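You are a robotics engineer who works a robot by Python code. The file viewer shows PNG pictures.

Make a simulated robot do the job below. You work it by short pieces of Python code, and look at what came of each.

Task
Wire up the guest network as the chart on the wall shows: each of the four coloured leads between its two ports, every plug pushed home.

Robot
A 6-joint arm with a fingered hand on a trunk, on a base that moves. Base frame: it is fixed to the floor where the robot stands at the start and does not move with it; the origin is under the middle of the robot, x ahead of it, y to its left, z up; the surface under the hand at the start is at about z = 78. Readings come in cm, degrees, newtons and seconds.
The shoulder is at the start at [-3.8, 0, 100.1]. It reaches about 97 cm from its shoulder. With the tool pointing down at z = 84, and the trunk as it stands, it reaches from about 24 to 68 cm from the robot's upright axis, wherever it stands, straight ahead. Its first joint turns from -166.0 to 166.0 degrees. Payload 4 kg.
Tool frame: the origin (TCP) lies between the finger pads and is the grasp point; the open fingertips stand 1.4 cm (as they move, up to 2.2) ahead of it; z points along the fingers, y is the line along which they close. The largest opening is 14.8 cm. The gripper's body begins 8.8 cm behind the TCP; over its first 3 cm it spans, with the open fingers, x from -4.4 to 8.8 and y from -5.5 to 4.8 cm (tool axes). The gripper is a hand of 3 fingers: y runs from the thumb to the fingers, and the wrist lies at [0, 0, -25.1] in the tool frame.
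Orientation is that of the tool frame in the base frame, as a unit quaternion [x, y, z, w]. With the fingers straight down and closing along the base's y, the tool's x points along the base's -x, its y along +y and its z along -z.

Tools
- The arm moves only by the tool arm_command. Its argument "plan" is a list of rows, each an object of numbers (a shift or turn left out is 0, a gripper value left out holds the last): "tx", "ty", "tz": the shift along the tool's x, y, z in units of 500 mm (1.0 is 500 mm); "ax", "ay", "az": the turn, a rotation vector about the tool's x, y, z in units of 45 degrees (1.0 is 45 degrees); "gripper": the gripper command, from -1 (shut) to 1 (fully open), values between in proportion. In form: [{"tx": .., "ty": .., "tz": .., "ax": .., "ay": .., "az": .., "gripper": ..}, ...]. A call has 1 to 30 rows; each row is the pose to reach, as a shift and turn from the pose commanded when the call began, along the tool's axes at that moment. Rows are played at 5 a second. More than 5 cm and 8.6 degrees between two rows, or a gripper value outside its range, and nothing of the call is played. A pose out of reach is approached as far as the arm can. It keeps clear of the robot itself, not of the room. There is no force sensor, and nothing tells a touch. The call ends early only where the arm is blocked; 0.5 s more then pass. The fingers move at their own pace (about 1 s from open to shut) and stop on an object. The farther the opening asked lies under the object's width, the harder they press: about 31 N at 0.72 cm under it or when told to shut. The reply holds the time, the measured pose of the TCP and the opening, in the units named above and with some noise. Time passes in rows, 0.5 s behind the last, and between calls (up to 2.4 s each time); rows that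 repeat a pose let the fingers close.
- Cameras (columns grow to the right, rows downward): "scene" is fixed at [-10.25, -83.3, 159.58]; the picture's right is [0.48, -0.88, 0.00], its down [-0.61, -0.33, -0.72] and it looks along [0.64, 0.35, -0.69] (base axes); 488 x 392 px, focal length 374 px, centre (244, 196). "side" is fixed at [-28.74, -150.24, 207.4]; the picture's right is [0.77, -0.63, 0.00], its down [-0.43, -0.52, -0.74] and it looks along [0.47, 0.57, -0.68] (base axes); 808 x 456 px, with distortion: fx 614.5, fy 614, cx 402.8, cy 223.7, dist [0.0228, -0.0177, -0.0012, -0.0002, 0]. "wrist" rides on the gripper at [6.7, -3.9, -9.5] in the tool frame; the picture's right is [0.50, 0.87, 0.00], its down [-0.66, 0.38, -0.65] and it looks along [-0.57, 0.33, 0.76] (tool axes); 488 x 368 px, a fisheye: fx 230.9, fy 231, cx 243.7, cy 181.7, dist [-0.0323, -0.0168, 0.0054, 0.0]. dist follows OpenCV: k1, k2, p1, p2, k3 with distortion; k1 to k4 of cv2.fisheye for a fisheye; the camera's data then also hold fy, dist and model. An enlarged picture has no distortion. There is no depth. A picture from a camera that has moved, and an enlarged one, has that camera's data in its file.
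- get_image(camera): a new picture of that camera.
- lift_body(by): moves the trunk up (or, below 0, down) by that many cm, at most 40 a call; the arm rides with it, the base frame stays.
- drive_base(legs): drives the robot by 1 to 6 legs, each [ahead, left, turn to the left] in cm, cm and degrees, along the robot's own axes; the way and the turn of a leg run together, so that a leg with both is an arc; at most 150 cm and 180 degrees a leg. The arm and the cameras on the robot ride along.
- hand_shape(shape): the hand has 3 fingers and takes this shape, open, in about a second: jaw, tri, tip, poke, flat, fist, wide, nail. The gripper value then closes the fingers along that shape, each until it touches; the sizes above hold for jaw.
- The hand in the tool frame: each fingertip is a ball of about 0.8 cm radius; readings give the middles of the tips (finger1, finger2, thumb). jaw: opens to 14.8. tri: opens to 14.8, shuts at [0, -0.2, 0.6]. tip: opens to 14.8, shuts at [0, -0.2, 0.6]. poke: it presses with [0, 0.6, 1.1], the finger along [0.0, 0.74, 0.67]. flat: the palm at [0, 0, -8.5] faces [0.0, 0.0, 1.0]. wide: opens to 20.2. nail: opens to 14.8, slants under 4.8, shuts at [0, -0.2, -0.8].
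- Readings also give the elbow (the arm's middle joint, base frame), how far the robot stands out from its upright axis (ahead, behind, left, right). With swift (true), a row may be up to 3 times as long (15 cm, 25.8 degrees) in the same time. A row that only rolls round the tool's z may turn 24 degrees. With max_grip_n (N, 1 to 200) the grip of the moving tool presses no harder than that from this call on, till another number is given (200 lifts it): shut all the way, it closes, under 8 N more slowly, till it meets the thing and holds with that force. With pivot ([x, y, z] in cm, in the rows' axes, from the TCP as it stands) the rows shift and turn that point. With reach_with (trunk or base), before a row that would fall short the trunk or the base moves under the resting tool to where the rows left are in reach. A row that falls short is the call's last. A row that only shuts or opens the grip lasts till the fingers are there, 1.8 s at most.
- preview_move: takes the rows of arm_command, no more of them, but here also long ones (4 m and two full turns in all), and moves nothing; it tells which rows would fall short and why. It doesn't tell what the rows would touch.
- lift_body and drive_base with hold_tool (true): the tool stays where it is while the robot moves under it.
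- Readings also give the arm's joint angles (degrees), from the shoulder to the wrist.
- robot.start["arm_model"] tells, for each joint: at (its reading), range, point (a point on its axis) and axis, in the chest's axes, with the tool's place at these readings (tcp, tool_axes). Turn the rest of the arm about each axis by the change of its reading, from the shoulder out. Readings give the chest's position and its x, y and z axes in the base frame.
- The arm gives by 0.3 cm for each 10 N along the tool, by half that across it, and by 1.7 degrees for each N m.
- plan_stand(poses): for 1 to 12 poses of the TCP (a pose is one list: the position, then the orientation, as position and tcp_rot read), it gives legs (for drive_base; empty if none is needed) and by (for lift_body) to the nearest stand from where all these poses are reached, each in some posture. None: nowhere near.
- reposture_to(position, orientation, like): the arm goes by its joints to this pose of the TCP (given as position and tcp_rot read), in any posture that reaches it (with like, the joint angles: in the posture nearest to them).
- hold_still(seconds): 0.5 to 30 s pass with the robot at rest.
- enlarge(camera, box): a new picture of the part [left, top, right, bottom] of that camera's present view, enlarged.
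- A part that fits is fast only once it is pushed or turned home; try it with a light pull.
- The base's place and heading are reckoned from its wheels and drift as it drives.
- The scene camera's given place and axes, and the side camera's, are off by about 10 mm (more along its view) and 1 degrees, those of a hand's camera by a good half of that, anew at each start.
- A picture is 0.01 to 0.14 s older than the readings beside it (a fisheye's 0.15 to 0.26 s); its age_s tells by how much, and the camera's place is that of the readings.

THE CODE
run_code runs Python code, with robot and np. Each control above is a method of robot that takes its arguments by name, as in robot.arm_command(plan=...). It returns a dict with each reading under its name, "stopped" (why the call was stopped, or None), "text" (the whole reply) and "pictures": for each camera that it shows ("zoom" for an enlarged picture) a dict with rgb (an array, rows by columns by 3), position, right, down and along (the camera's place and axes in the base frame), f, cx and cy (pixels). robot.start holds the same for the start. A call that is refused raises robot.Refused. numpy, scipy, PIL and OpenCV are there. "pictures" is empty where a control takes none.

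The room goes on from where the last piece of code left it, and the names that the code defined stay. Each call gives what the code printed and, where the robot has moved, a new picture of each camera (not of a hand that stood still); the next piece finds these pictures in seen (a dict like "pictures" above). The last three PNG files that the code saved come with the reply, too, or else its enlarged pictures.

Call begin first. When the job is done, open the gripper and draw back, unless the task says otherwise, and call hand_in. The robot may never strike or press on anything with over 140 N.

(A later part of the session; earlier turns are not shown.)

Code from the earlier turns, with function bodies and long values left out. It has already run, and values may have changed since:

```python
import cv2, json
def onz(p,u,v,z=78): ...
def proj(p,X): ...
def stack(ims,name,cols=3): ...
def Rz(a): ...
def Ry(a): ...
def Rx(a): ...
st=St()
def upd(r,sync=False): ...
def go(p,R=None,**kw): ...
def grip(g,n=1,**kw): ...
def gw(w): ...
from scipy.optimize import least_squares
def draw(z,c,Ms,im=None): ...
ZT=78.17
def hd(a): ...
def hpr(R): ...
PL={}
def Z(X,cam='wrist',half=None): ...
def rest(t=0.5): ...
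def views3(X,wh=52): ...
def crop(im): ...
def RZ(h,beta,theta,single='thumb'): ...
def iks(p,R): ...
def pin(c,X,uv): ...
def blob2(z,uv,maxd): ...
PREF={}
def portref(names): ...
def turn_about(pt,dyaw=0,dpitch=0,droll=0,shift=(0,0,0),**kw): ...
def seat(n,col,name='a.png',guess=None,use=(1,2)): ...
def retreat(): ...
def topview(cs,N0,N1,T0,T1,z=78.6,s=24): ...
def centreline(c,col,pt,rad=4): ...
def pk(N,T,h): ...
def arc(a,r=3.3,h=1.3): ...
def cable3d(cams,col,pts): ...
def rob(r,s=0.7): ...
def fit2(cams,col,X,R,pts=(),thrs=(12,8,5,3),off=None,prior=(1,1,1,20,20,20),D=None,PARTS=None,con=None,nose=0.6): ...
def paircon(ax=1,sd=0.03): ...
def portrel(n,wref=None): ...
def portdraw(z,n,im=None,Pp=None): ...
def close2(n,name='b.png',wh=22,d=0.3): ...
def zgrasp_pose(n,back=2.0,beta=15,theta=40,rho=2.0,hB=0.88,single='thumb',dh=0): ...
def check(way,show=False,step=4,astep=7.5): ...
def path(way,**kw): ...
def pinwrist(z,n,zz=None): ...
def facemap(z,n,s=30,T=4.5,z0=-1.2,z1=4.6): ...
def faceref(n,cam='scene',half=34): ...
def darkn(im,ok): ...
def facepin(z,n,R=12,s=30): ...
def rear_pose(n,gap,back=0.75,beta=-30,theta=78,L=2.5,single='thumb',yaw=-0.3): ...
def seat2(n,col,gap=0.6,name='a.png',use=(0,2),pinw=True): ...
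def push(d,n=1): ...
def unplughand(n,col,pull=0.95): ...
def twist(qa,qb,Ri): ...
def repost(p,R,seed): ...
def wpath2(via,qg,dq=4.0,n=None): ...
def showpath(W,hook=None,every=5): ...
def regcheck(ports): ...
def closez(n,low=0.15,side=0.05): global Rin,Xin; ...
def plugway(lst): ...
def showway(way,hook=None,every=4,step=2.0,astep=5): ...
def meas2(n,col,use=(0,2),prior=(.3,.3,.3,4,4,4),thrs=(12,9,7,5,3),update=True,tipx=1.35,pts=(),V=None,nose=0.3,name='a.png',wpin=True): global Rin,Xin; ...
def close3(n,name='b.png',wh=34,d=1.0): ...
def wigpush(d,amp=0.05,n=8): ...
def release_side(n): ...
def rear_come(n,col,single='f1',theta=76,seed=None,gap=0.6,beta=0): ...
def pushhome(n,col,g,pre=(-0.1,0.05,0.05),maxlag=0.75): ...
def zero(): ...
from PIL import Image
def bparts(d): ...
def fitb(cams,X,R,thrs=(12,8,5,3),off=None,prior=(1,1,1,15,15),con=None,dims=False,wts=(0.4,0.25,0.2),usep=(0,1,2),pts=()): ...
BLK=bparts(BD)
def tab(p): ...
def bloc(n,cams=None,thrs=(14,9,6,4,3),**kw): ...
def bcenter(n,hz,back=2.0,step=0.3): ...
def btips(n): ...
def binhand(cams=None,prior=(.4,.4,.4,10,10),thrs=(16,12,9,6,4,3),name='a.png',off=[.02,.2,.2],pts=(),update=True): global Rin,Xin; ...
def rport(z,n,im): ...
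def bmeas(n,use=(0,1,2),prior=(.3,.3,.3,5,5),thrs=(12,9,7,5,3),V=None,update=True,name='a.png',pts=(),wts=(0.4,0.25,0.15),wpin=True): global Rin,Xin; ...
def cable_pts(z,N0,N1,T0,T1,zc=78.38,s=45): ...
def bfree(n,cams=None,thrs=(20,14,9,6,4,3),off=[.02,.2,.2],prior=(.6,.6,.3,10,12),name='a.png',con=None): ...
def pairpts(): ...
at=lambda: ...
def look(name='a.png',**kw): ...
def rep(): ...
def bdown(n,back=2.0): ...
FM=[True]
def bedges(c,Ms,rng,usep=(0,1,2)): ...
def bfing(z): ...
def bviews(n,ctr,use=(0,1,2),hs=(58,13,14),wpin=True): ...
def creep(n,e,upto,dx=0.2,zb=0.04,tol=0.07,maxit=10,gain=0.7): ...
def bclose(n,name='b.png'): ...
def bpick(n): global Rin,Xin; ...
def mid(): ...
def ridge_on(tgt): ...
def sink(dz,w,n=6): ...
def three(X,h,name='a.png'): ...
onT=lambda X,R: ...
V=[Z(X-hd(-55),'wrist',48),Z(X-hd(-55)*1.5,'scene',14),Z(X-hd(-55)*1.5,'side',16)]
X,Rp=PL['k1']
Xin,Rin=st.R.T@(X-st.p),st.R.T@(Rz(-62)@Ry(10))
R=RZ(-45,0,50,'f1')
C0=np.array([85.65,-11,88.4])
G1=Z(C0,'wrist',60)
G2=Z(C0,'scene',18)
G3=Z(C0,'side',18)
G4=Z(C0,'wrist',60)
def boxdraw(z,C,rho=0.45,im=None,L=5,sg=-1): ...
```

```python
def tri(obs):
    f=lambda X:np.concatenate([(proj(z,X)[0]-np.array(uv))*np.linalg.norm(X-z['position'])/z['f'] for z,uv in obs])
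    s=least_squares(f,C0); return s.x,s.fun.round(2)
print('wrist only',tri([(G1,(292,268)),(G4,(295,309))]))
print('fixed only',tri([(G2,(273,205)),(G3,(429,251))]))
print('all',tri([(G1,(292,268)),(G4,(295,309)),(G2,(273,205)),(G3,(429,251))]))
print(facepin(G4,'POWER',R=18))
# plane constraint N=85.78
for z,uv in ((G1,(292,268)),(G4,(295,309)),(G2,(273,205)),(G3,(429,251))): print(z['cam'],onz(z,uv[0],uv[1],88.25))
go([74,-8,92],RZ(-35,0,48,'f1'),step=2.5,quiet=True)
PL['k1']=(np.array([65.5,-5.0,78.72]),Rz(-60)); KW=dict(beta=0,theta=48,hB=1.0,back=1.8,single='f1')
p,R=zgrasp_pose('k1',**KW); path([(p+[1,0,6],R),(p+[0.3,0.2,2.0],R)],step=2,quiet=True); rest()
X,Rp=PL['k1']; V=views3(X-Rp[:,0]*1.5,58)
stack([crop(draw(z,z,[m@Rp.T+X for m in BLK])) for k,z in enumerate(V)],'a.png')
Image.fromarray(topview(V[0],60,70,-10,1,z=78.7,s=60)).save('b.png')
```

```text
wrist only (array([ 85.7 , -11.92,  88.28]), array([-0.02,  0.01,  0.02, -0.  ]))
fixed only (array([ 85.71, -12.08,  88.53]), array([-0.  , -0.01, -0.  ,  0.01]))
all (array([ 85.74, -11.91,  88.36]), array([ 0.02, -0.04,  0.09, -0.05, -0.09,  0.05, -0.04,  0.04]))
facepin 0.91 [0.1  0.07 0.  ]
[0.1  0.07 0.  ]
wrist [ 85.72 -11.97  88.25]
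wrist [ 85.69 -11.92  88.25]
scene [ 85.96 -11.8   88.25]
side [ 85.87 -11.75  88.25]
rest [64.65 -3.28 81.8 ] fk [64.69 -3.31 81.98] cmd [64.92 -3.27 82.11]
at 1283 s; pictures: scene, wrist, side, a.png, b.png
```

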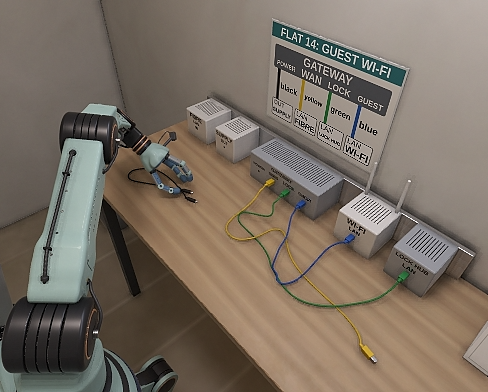

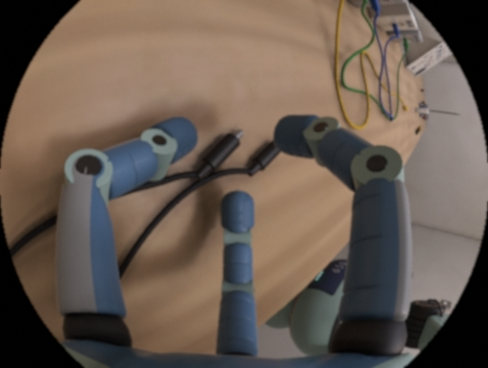

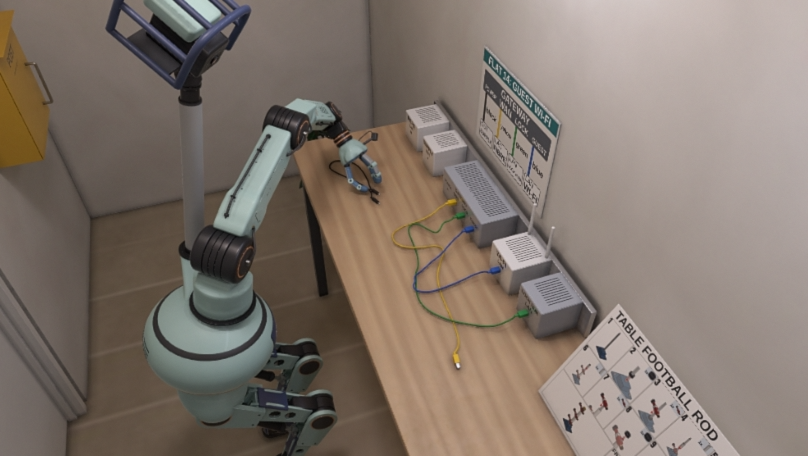

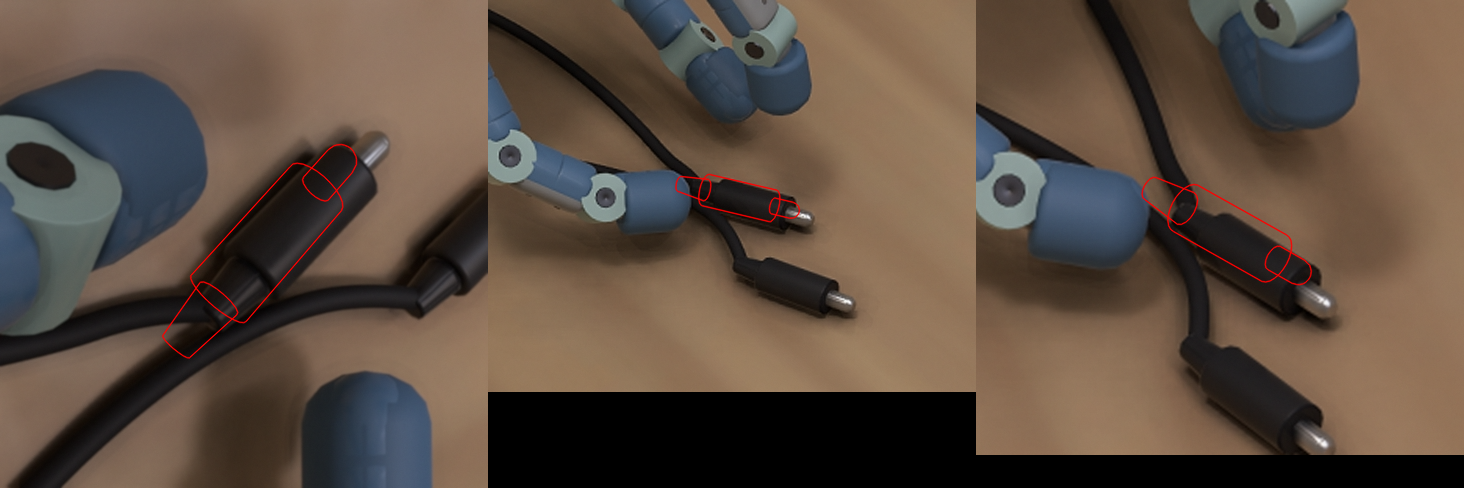

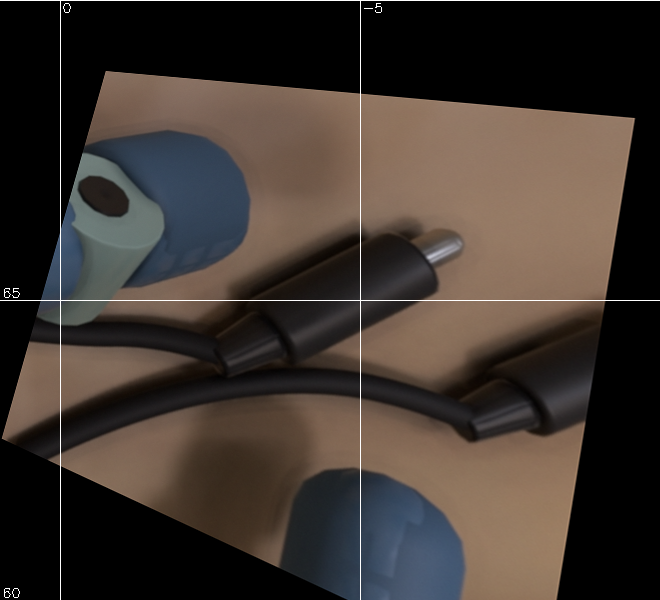

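```python
CG=np.array([85.58,-11.79,88.44])
FM[0]=False; BW=[0.6,5]
PL['k1']=(np.array([65.65,-5.85,78.72]),Rz(-62)); ims=bloc('k1',V,off=[.02,.2,.2],thrs=(10,7,5,4,3),prior=(.2,.2,.2,3,3))
grip(gw(2.0),4)
bcenter('k1',1.7,back=0.55); btips('k1')
go(st.cp+hd(28)*0.15,step=0.15,quiet=True)
go(st.cp+[0,0,ZT+0.72-mid()[2]],step=0.15,quiet=True); rep(); btips('k1')
go(st.cp+hd(-62)*-1.25+hd(28)*0.55,step=0.15,quiet=True); rep(); btips('k1')
ims=bloc('k1',thrs=(26,20,14,9,6,4,3)); btips('k1'); X,Rp=PL['k1']
stack(ims+[Z(X-Rp[:,0]*1.5,'scene',14)['rgb'],crop(Z(X-Rp[:,0]*1.5,'side',16)['rgb'])],'a.png')
```

```text
k1 [65.61 -5.78 78.7 ] [-63.08   0.07  -0.  ] sd [0.03 0.05 0.04 0.43 0.47]
grip 2.0 [[1.51, 0.88, 0.56], [-1.52, 0.89, 0.52], [-0.04, -1.8, 0.63]] None
shift [ 0.8  -2.16 -0.88]
rest [65.68 -5.48 80.97] fk [65.62 -5.57 81.  ] cmd [65.71 -5.43 81.22]
tips [[1.35, 0.29, 3.19], [-0.34, -1.34, 1.28], [-0.47, 1.73, 1.14]]
h [2.73, 0.8, 0.77] hs 1.54 [[1.51, 0.88, 0.56], [-1.49, 0.97, 0.62], [0.01, -1.71, 0.61]] 1.95 lag [0.07 0.17 0.1 ]
tips [[1.44, 0.35, 2.2], [-0.13, -1.33, 0.27], [-0.35, 1.74, 0.24]]
h [2.57, 0.52, 0.63] hs 1.59 [[1.51, 0.88, 0.56], [-1.62, 0.89, 0.63], [0.04, -1.83, 0.54]] 1.89 lag [0.05 0.15 0.26]
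tips [[0.17, 0.91, 2.04], [-1.49, -0.77, -0.02], [-1.7, 2.41, 0.09]]
k1 [66.12 -5.35 78.74] [-60.02   0.04   0.  ] sd [0.02 0.04 0.04 0.57 0.49]
tips [[0.33, 0.24, 2.0], [-1.42, -1.35, -0.05], [-1.45, 1.84, 0.06]]
at 1296 s; pictures: scene, wrist, side, a.png
```

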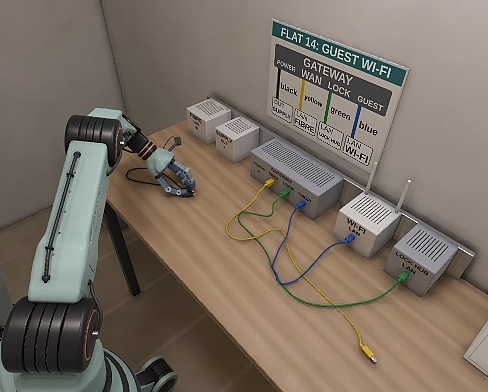

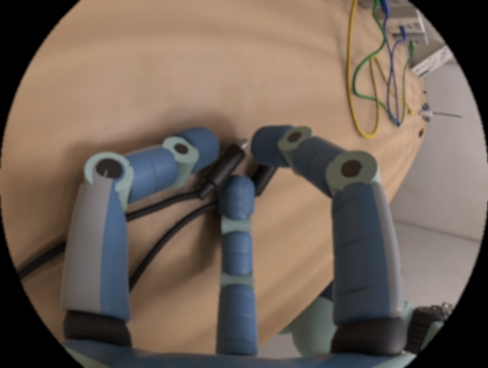

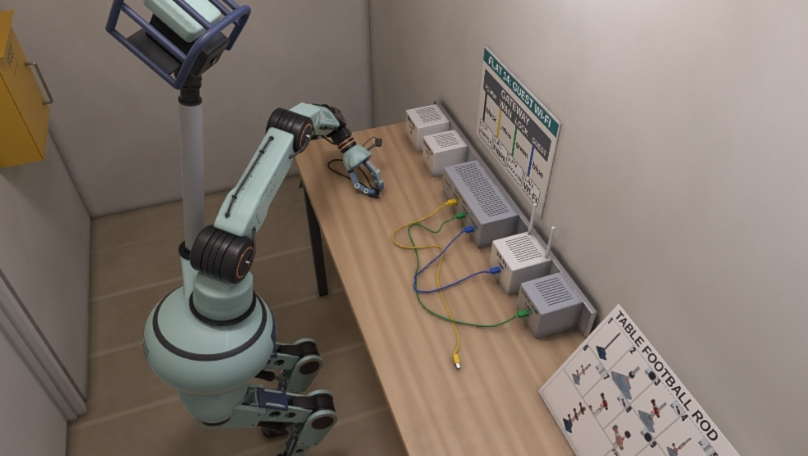

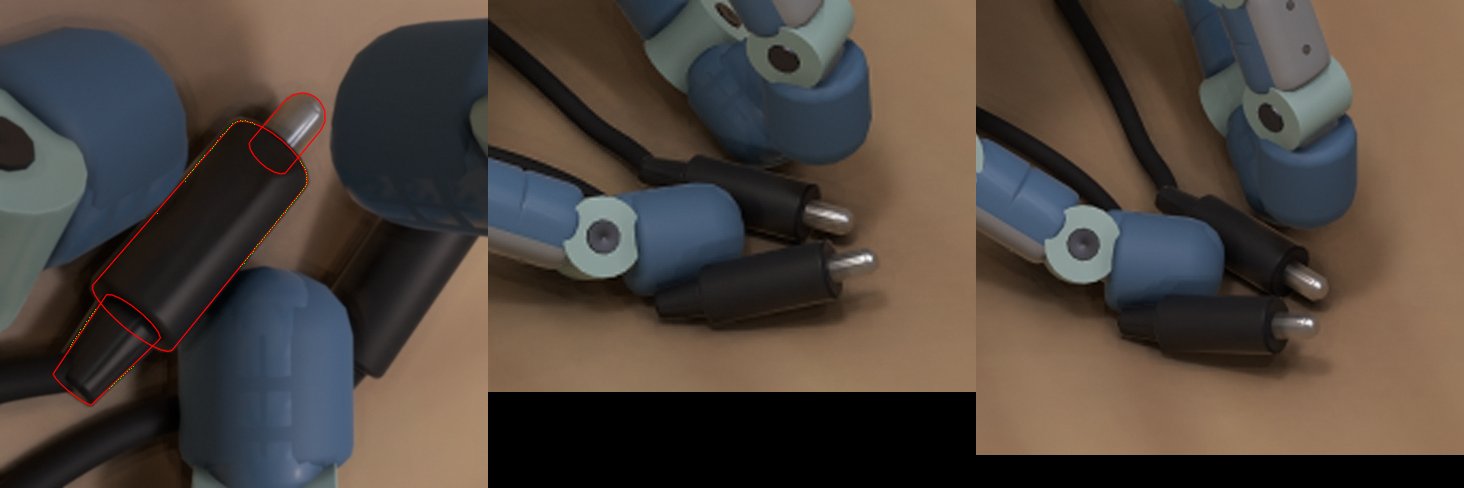

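```python
go(st.cp+hd(-60)*-0.42+hd(30)*-0.15,step=0.12,quiet=True); grip(gw(1.7),3,max_grip_n=4); rep()
for k in range(5):
    if (st.cp-st.p)[2]<-0.1: break
    go(st.cp+[0,0,-0.1],step=0.1,quiet=True); rep()
ims=bloc('k1'); btips('k1'); X,Rp=PL['k1']
stack(ims+[Z(X-Rp[:,0]*1.5,'scene',14)['rgb'],crop(Z(X-Rp[:,0]*1.5,'side',16)['rgb'])],'b.png')
bpick('k1'); go(st.cp+[2,0,0.3],step=0.4,quiet=True); BW=[1,2]; look()
```

```text
grip 1.5 [[1.39, 0.87, 0.61], [-1.39, 0.77, 0.57], [0.02, -1.65, 0.65]] None
h [2.6, 0.81, 0.76] hs 1.40 [[1.39, 0.87, 0.61], [-1.39, 0.77, 0.57], [0.02, -1.65, 0.65]] 1.5 lag [0.09 0.11 0.11]
h [2.56, 0.89, 0.71] hs 1.43 [[1.39, 0.87, 0.61], [-1.26, 0.9, 0.58], [0.02, -1.65, 0.65]] 1.66 lag [0.11 0.24 0.06]
h [2.54, 0.82, 0.69] hs 1.45 [[1.39, 0.87, 0.61], [-1.38, 0.88, 0.52], [0.02, -1.65, 0.65]] 1.74 lag [ 0.08  0.23 -0.02]
h [2.58, 0.69, 0.99] hs 1.39 [[1.39, 0.87, 0.61], [-1.42, 0.91, 0.76], [0.08, -1.42, 0.45]] 1.58 lag [ 0.14  0.1  -0.16]
k1 [66.22 -5.48 78.72] [-58.61  -0.     0.  ] sd [0.03 0.05 0.05 0.57 0.76]
tips [[-0.37, -0.03, 2.03], [-1.91, -1.44, 0.14], [-1.99, 1.33, 0.44]]
grip 1.42 [[1.29, 0.64, 0.59], [-1.19, 0.75, 0.55], [0.03, -1.39, 0.49]] None
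grip 1.15 [[0.44, 0.34, 0.24], [-0.89, 0.97, 0.56], [0.02, -1.11, 0.54]] None
grip 1.06 [[0.44, 0.34, 0.24], [-0.78, 0.85, 0.49], [0.02, -1.11, 0.54]] None
h [1.73, 0.97, 0.72] hs 1.06 [[0.44, 0.34, 0.24], [-0.78, 0.85, 0.49], [0.02, -1.11, 0.54]] 1.06 lag [ 0.13 -0.04  0.05]
tips [[-1.49, 0.05, 1.18], [-1.87, -0.99, 0.42], [-1.98, 1.11, 0.17]]
h [3.37, 2.37, 2.18] hs 1.05 [[0.65, 0.45, 0.39], [-0.94, 0.8, 0.56], [-0.06, -1.11, 0.62]] 0.86 lag [0.1  0.28 0.08]
in hand [0.36 0.11 2.34] world [68.09 -5.49 80.04] [-55.53   2.01  -0.13] sd [0.06 0.04 0.12 0.85 0.59] off [[0.0, -0.0, 0.0], [-0.14, 0.04, 0.05], [-0.14, 0.04, -0.29]]
 tips [[-1.23, -0.07, 1.58], [-1.95, -1.11, 0.55], [-1.88, 0.98, 0.37]]
at 1312 s; pictures: scene, wrist, side, b.png, a.png
```

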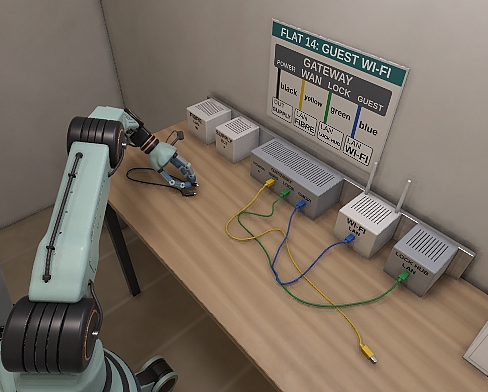

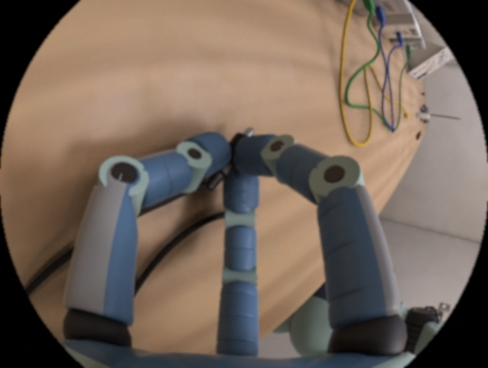

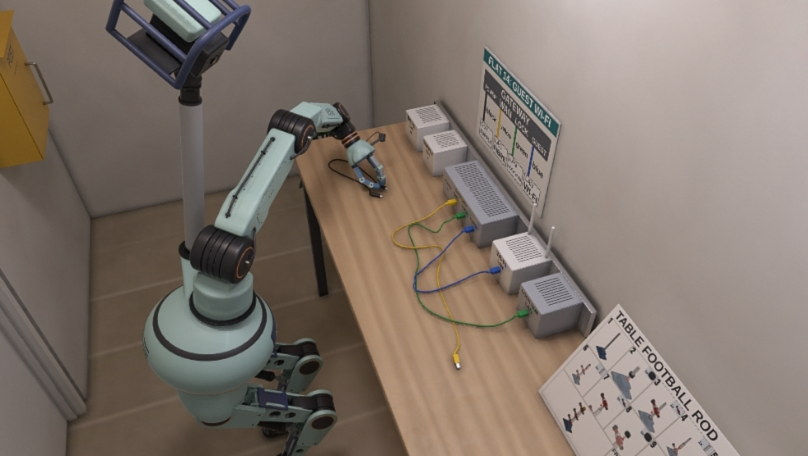

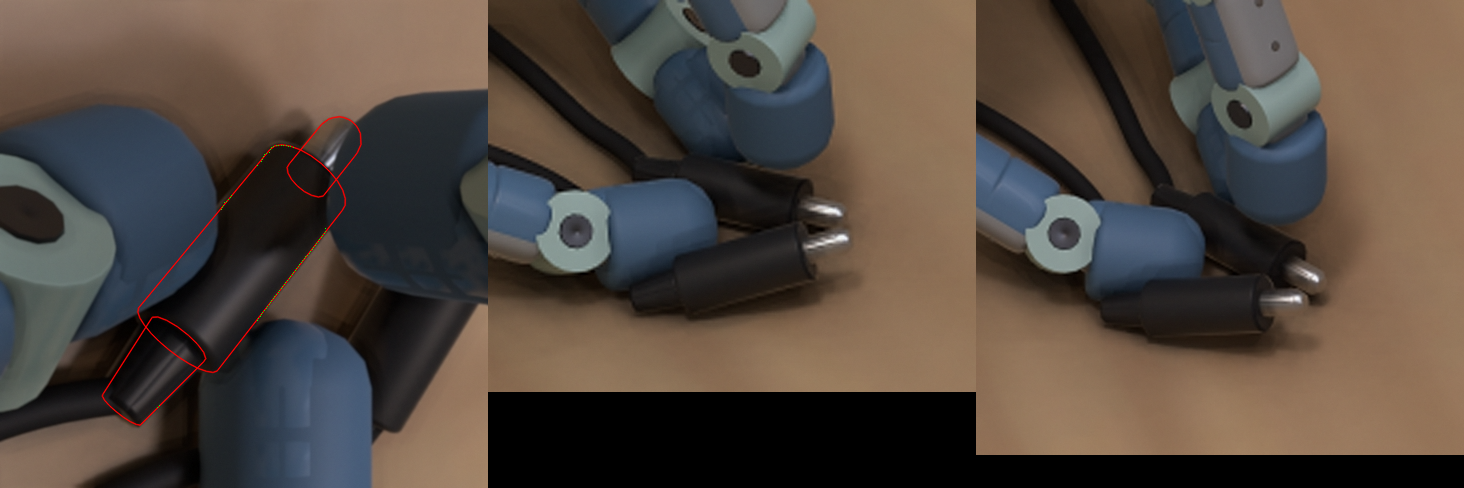

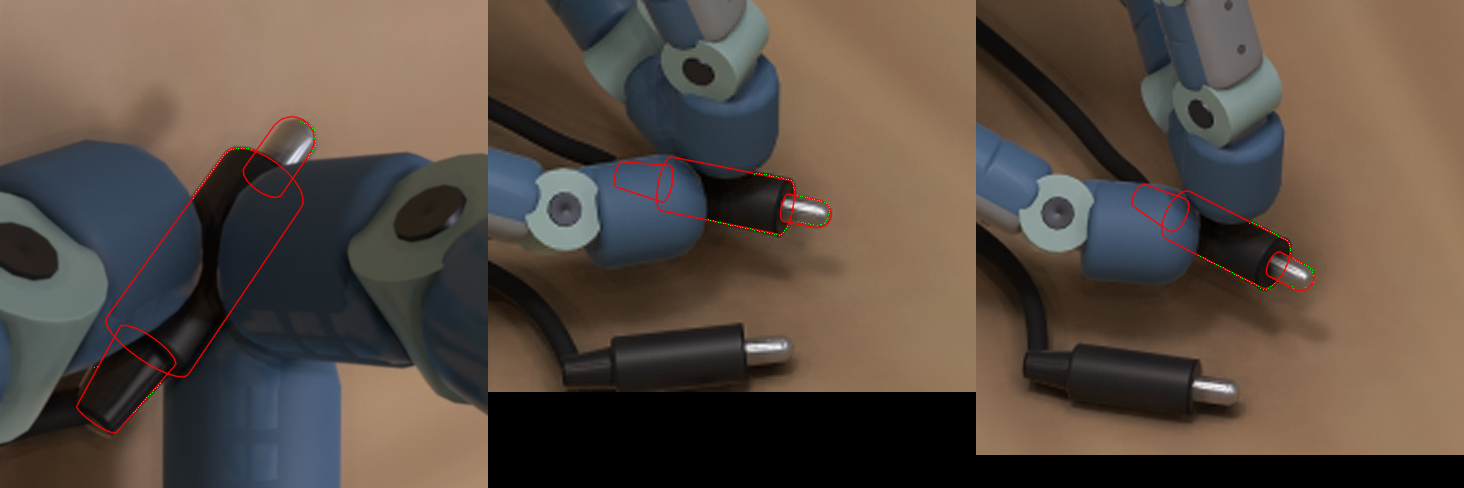

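```python
Rin=Rin@Rx(-hpr(st.R@Rin)[2])
path(plugway([([74,-7.5,79.6],-48,1,0)]),step=0.6,astep=2,quiet=True)
go(st.cp+[0,0,ZT+1.0-mid()[2]],step=0.15,quiet=True); rep()
grip(gw(2.1),4,max_grip_n=4); rest()
X=st.p+st.R@Xin; X[2]=ZT+0.55; PL['k1']=(X,Rz(-50)); BW=[0.6,5]
ims=bloc('k1',thrs=(26,20,14,9,6,4,3)); btips('k1')
X,Rp=PL['k1']
stack(ims+[Z(X-Rp[:,0]*1.5,'scene',14)['rgb'],crop(Z(X-Rp[:,0]*1.5,'side',16)['rgb'])],'a.png')
```

```text
h [2.25, 1.25, 1.05] hs 1.05 [[0.65, 0.45, 0.39], [-0.94, 0.8, 0.56], [-0.06, -1.11, 0.62]] 0.86 lag [0.19 0.07 0.26]
grip 2.05 [[1.63, 0.98, 0.61], [-1.6, 1.04, 0.59], [0.04, -1.86, 0.61]] None
rest [72.5  -6.05 80.06] fk [72.58 -6.15 80.15] cmd [72.7  -5.97 80.35]
k1 [73.84 -7.56 78.71] [-44.89  -0.    -0.  ] sd [0.02 0.05 0.04 0.57 0.52]
tips [[-0.32, -0.12, 2.37], [-2.36, -1.55, 0.32], [-1.94, 1.75, 0.26]]
at 1318 s; pictures: scene, wrist, side, a.png
```

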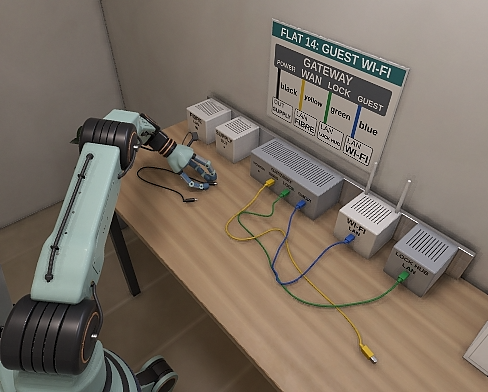

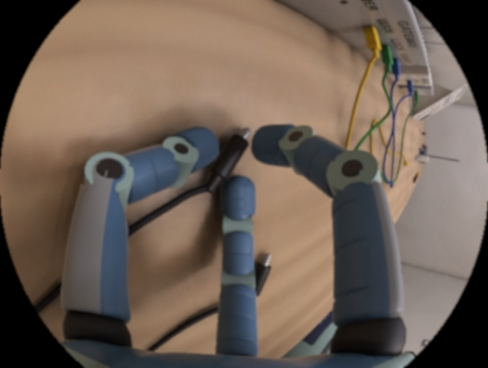

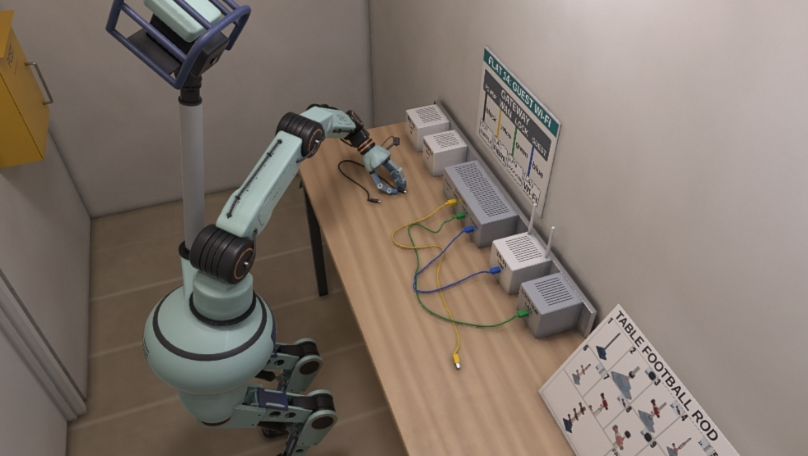

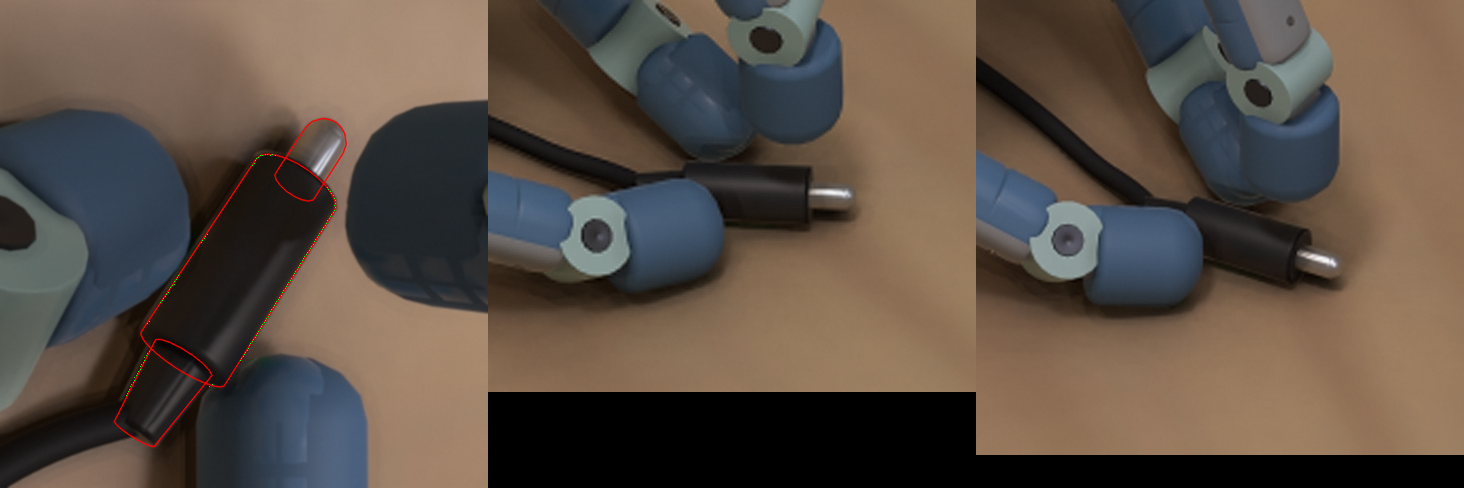

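```python
p,R=zgrasp_pose('k1',**KW); go(st.cp+[0,0,0.5],step=0.3,quiet=True); go(st.cp,R,astep=2,quiet=True)
ims=bdown('k1',1.9); X,Rp=PL['k1']
go(st.cp+[0,0,-0.1],step=0.1,quiet=True); rep()
bpick('k1'); BW=[1,2]; look()
```

```text
shift [ 0.15 -0.27  0.05]
rest [72.68 -6.43 80.69] fk [72.72 -6.33 80.71] cmd [72.85 -6.24 80.89]
k1 [73.8  -7.62 78.72] [-45.22   0.02  -0.  ] sd [0.02 0.04 0.04 0.57 0.44]
shift [-0.09  0.08 -0.46]
rest [72.54 -6.2  80.23] fk [72.55 -6.23 80.26] cmd [72.76 -6.16 80.43]
k1 [73.93 -7.54 78.74] [-45.03   0.05  -0.  ] sd [0.02 0.05 0.04 0.57 0.47]
tips [[-0.2, -0.06, 2.49], [-2.06, -1.74, 0.45], [-2.08, 1.6, 0.41]]
grip 1.91 [[1.27, 0.71, 0.57], [-1.27, 0.76, 0.47], [-0.08, -1.62, 0.51]] None
h [2.68, 0.74, 0.78] hs 1.38 [[1.61, 0.88, 0.52], [-1.42, 0.85, 0.49], [0.01, -1.51, 0.51]] 1.84 lag [ 0.03  0.22 -0.21]
k1 [74.14 -7.42 78.73] [-41.32   0.05   0.  ] sd [0.02 0.05 0.04 0.57 0.51]
tips [[0.01, -0.15, 2.12], [-1.86, -1.53, 0.18], [-1.65, 1.22, 0.22]]
h [2.67, 0.7, 0.76] hs 1.35 [[1.61, 0.88, 0.52], [-1.37, 0.82, 0.55], [0.01, -1.51, 0.51]] 1.79 lag [ 0.03  0.22 -0.29]
grip 1.49 [[0.79, 0.43, 0.32], [-1.1, 0.71, 0.59], [0.05, -1.23, 0.36]] None
grip 1.3 [[0.53, 0.36, 0.25], [-0.97, 0.8, 0.58], [0.05, -1.23, 0.36]] None
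grip 1.41 [[0.52, 0.26, 0.22], [-0.97, 0.8, 0.58], [0.05, -1.23, 0.36]] None
h [1.79, 0.79, 0.85] hs 1.14 [[0.52, 0.26, 0.22], [-0.97, 0.8, 0.58], [0.05, -1.23, 0.36]] 1.41 lag [ 0.08  0.02 -0.23]
tips [[-1.22, 0.02, 1.23], [-1.7, -1.16, 0.23], [-1.82, 1.11, 0.29]]
h [3.24, 1.82, 1.92] hs 1.12 [[0.86, 0.55, 0.36], [-1.16, 0.54, 0.53], [0.07, -1.34, 0.51]] 1.42 lag [ 0.11 -0.01  0.16]
in hand [0.23 0.11 2.02] world [73.76 -7.18 79.72] [-45.11   1.27  -0.35] sd [0.05 0.03 0.08 0.66 0.46] off [[0.0, 0.0, 0.0], [-0.07, -0.02, -0.06], [-0.08, -0.05, -0.35]]
 tips [[-0.76, -0.08, 1.67], [-1.77, -1.08, 0.22], [-1.71, 1.16, 0.34]]
at 1333 s; pictures: scene, wrist, side, a.png
```

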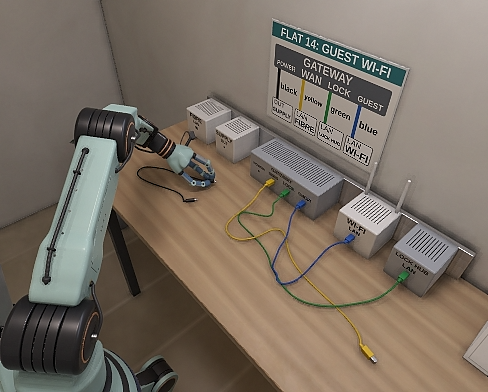

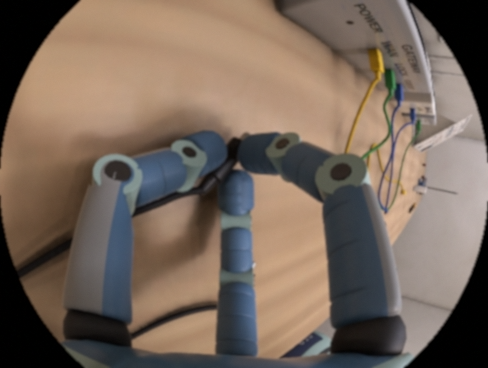

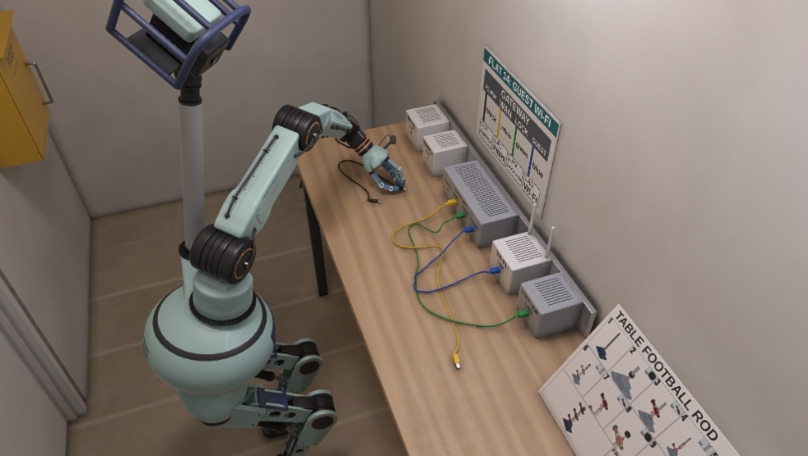

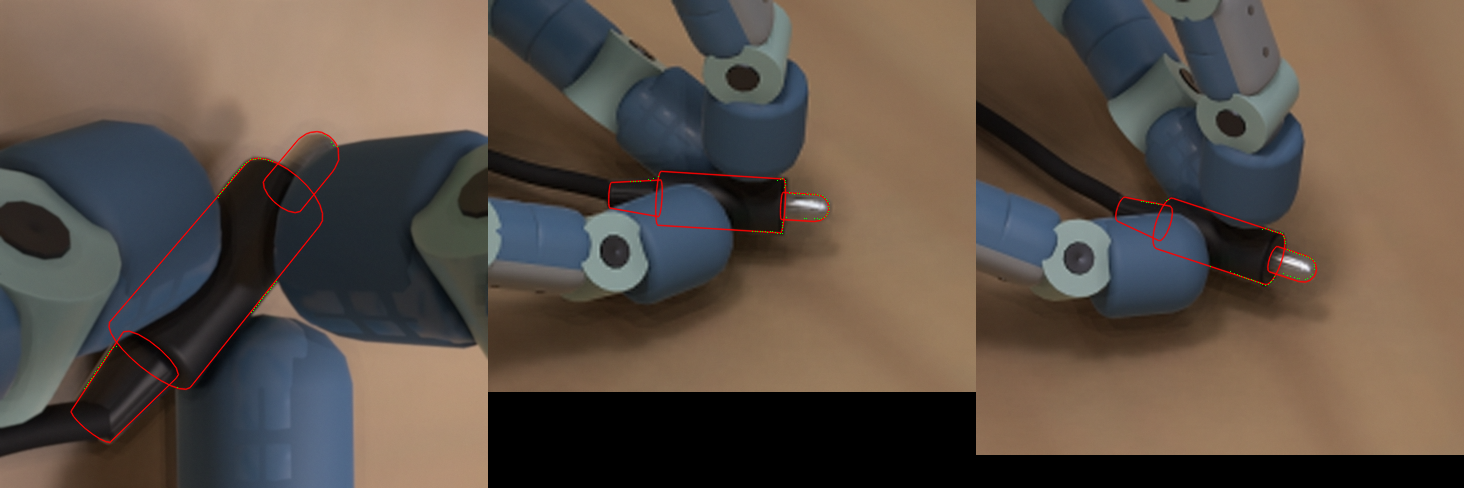

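```python
Rin=Rin@Rx(-hpr(st.R@Rin)[2])
pin_=CG+hd(-45)*0.1+[0,0,0.55]
Xc=pin_+hd(-45)*1.75
way=plugway([([76,-6,84],-45,0,0),([80,-6.5,89.8],-45,-2,0),(Xc+[0,0,1.3]+[0.15,0.15,0.2],-45,-4,0)])
showway(way); path(way,step=0.8,astep=2); rest(); rep()
print('mid-corner',Rz(45)@(mid()-CG))
def cornerview(name='a.png'):
    c=CG+hd(-45)*0.6+[0,0,1.0]; out=[]
    for cam,h_ in (('wrist',56),('scene',16),('side',17)):
        z=Z(c,cam,h_)
        if cam!='wrist': z['position']=z['position']+PREF['POWER',cam]+[-0.05,-0.1,-0.1]*np.array(0)
        im=boxdraw(z,CG,L=2.5); out.append(crop(im))
    stack(out,name)
cornerview()
```

```text
[73. -6. 82.] j [-48.  51.  67. 119. -72.   2.] e 0.0 hpr [-45.   1.   0.] clear [2.4 9.4] 
[77. -5. 88.] j [-47.  52.  56. 119. -77.  -7.] e 0.0 hpr [-45.  -1.   0.] clear [8.  7.1] 
[82. -8. 91.] j [-43.  53.  48. 118. -78. -15.] e 0.0 hpr [-45.  -3.  -0.] clear [11.1  2.7] 
[ 86. -12.  91.] j [-39.  55.  43. 117. -76. -19.] e 0.0 hpr [-45.  -4.  -0.] clear [11.5  1.1] 
rows 12 max jump 3.4659652289663327
at [ 85.75 -11.87  91.23] err [-0.02 -0.15 -0.27] [-0.13  0.    0.14] w 1.48 j [-38.8, 54.8, 0.0, 44.3, 116.9, -75.1, -18.9]
rest [ 85.75 -11.87  91.22] fk [ 85.77 -11.96  91.19] cmd [ 85.77 -11.72  91.5 ]
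h [13.65, 12.16, 12.2] hs 1.16 [[0.86, 0.55, 0.36], [-1.2, 0.64, 0.54], [0.01, -1.34, 0.52]] 1.48 lag [0.02 0.15 0.28]
mid-corner [0.19 0.06 1.91]
at 1340 s; pictures: scene, wrist, side, a.png
```

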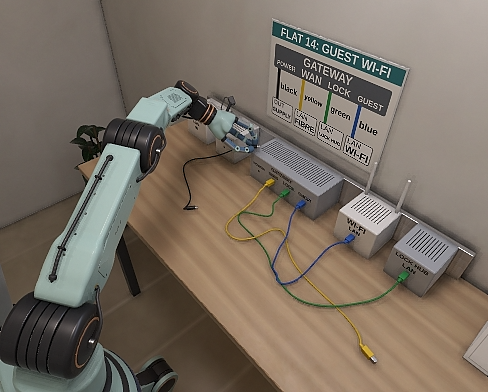

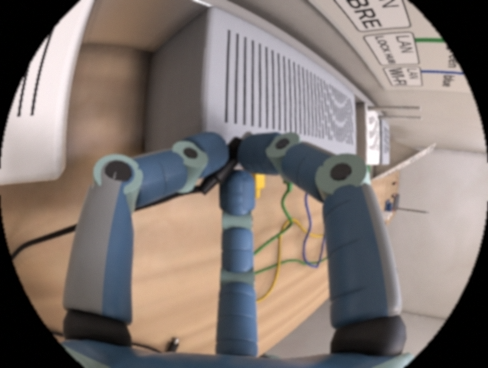

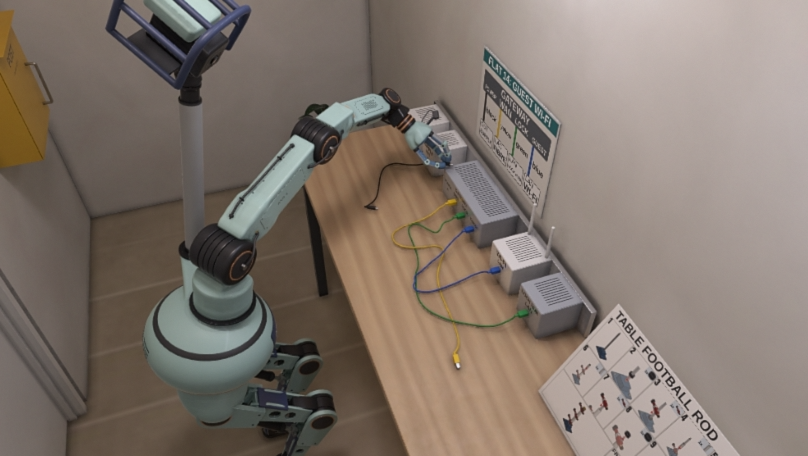

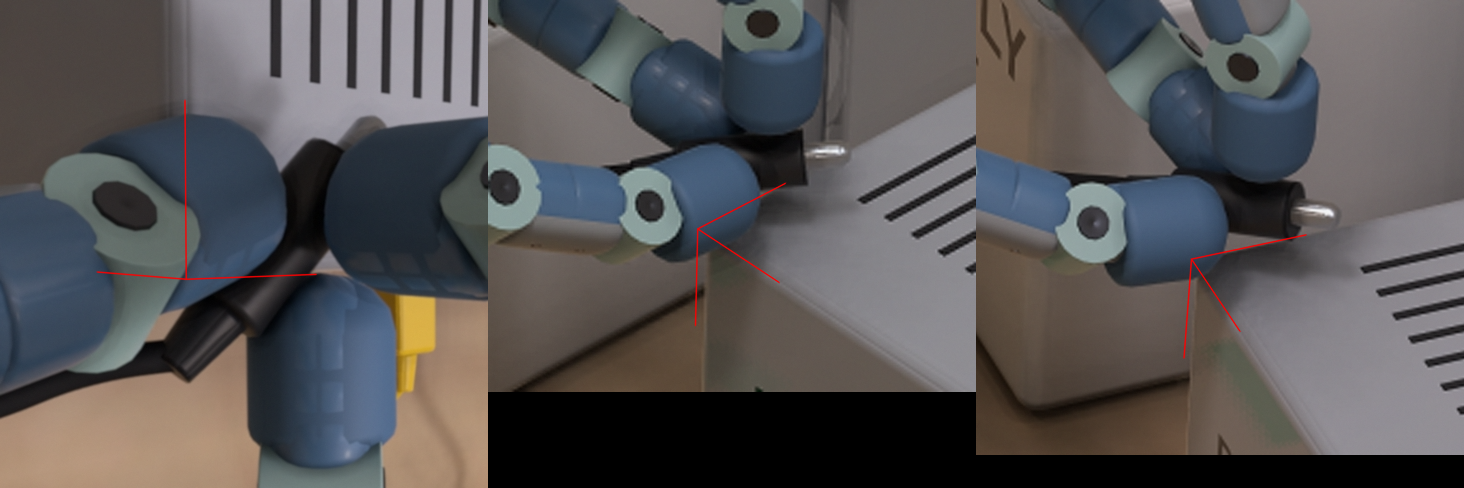

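```python
RC=Rz(45)
def mc(): return RC@(mid()-CG)
def cgo(t,g=(0.8,0.8,1),step=0.1):
    go(st.cp+RC.T@((np.array(t)-mc())*np.array(g)),step=step,quiet=True); upd(robot.hold_still(seconds=0.5)); print('mc',mc(),end=' '); rep()
cgo([0.35,0,1.25],step=0.15); cgo([0.35,0,0.9]); cornerview('b.png')
cgo([0.35,0,0.55],g=(0.5,0.5,1)); cornerview('a.png')
```

```text
mc [0.24 0.09 1.29] h [13.03, 11.54, 11.58] hs 1.16 [[0.86, 0.55, 0.36], [-1.2, 0.64, 0.54], [0.01, -1.34, 0.52]] 1.48 lag [0.02 0.04 0.24]
mc [ 0.42 -0.04  1.15] h [12.82, 11.47, 11.37] hs 1.21 [[0.86, 0.55, 0.36], [-1.12, 0.79, 0.49], [0.01, -1.34, 0.52]] 1.47 lag [-0.02  0.09  0.06]
mc [ 0.41 -0.16  0.95] h [12.32, 11.31, 11.12] hs 1.08 [[0.55, 0.23, 0.08], [-0.92, 0.87, 0.48], [0.0, -1.09, 0.56]] 1.29 lag [ 0.08  0.06 -0.21]
at 1345 s; pictures: scene, wrist, side, b.png, a.png
```

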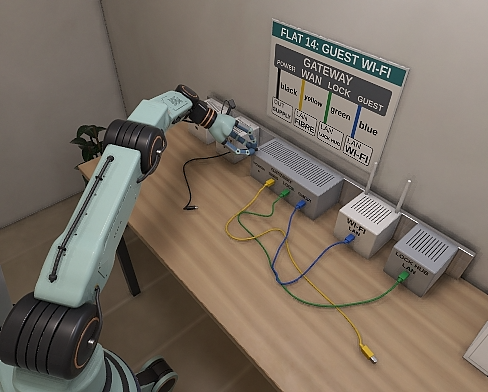

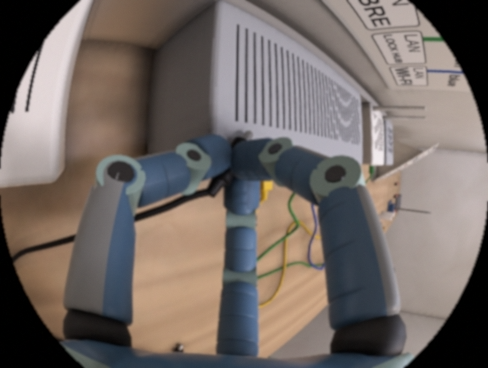

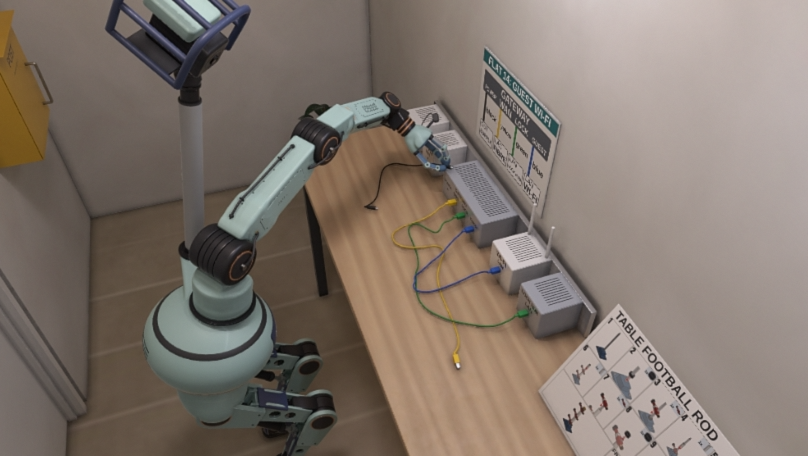

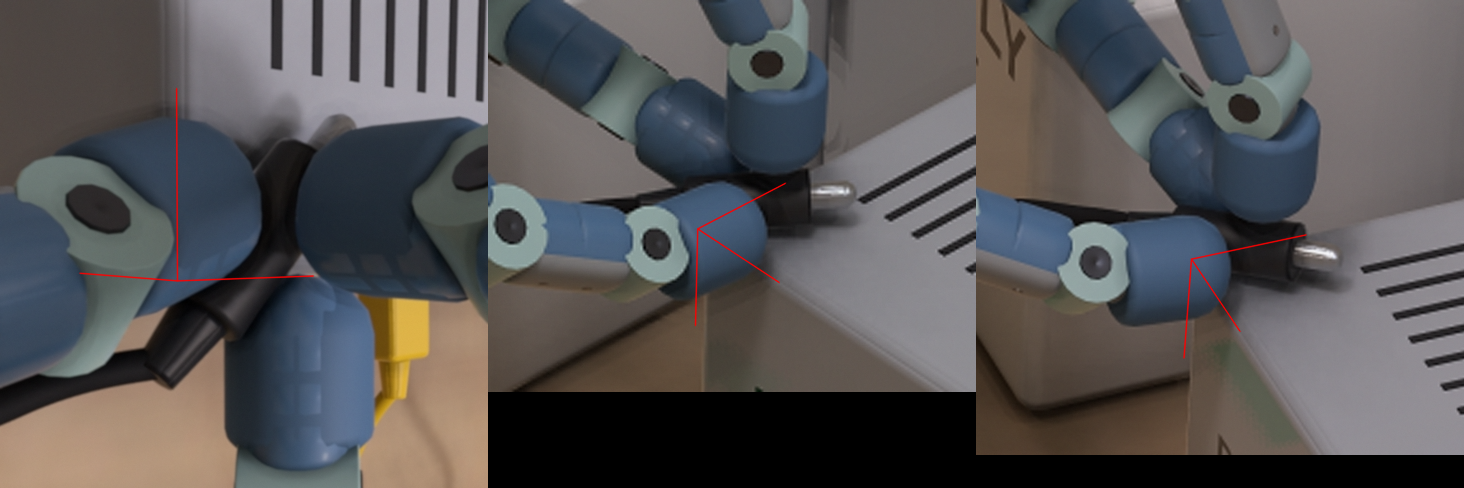

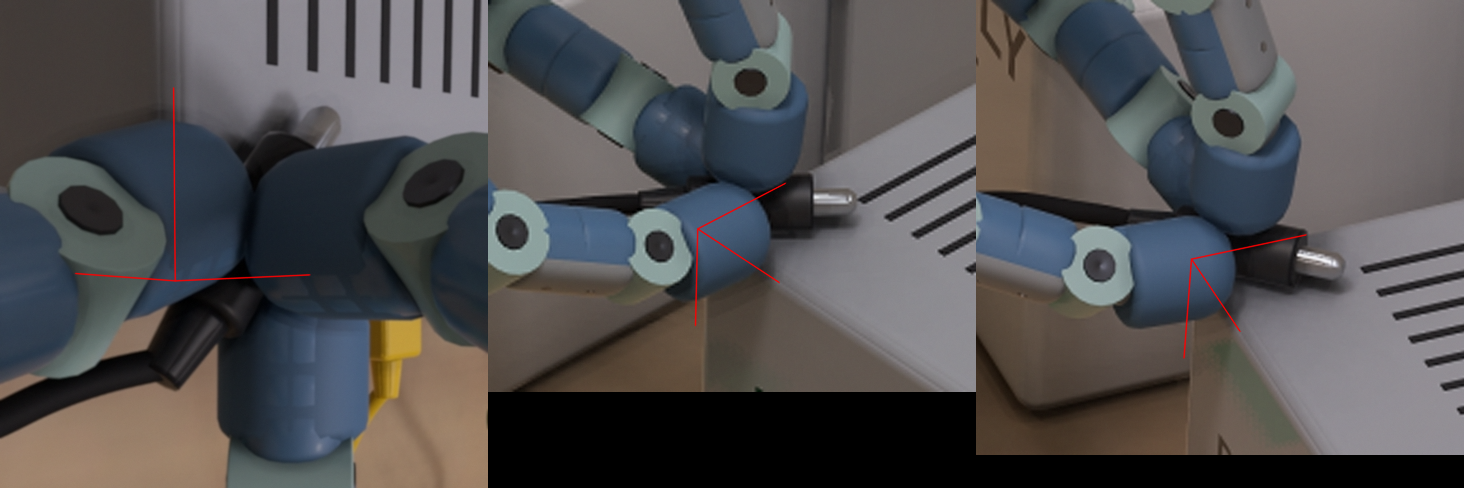

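```python
sink(0.05,1.6,n=4); print(mc()); cornerview('b.png')
go(st.cp+RC.T@np.array([-0.15,0.12,-0.2]),step=0.1,quiet=True); grip(gw(1.6),2); print('mc',mc(),end=' '); rep(); cornerview('a.png')
```

```text
h [12.39, 11.31, 11.29] hs 1.24 [[0.6, 0.43, 0.11], [-1.03, 1.17, 0.52], [0.01, -1.07, 0.27]] 1.6 lag [-0.02  0.06 -0.24]
[ 0.39 -0.25  1.03]
grip 1.66 [[0.68, 0.47, 0.16], [-1.06, 0.97, 0.47], [0.03, -1.05, 0.26]] None
mc [ 0.33 -0.18  1.01] h [12.44, 11.24, 11.32] hs 1.15 [[0.68, 0.47, 0.16], [-1.06, 0.97, 0.47], [0.03, -1.05, 0.26]] 1.66 lag [-0.02  0.24 -0.44]
at 1349 s; pictures: scene, wrist, side, b.png, a.png
```

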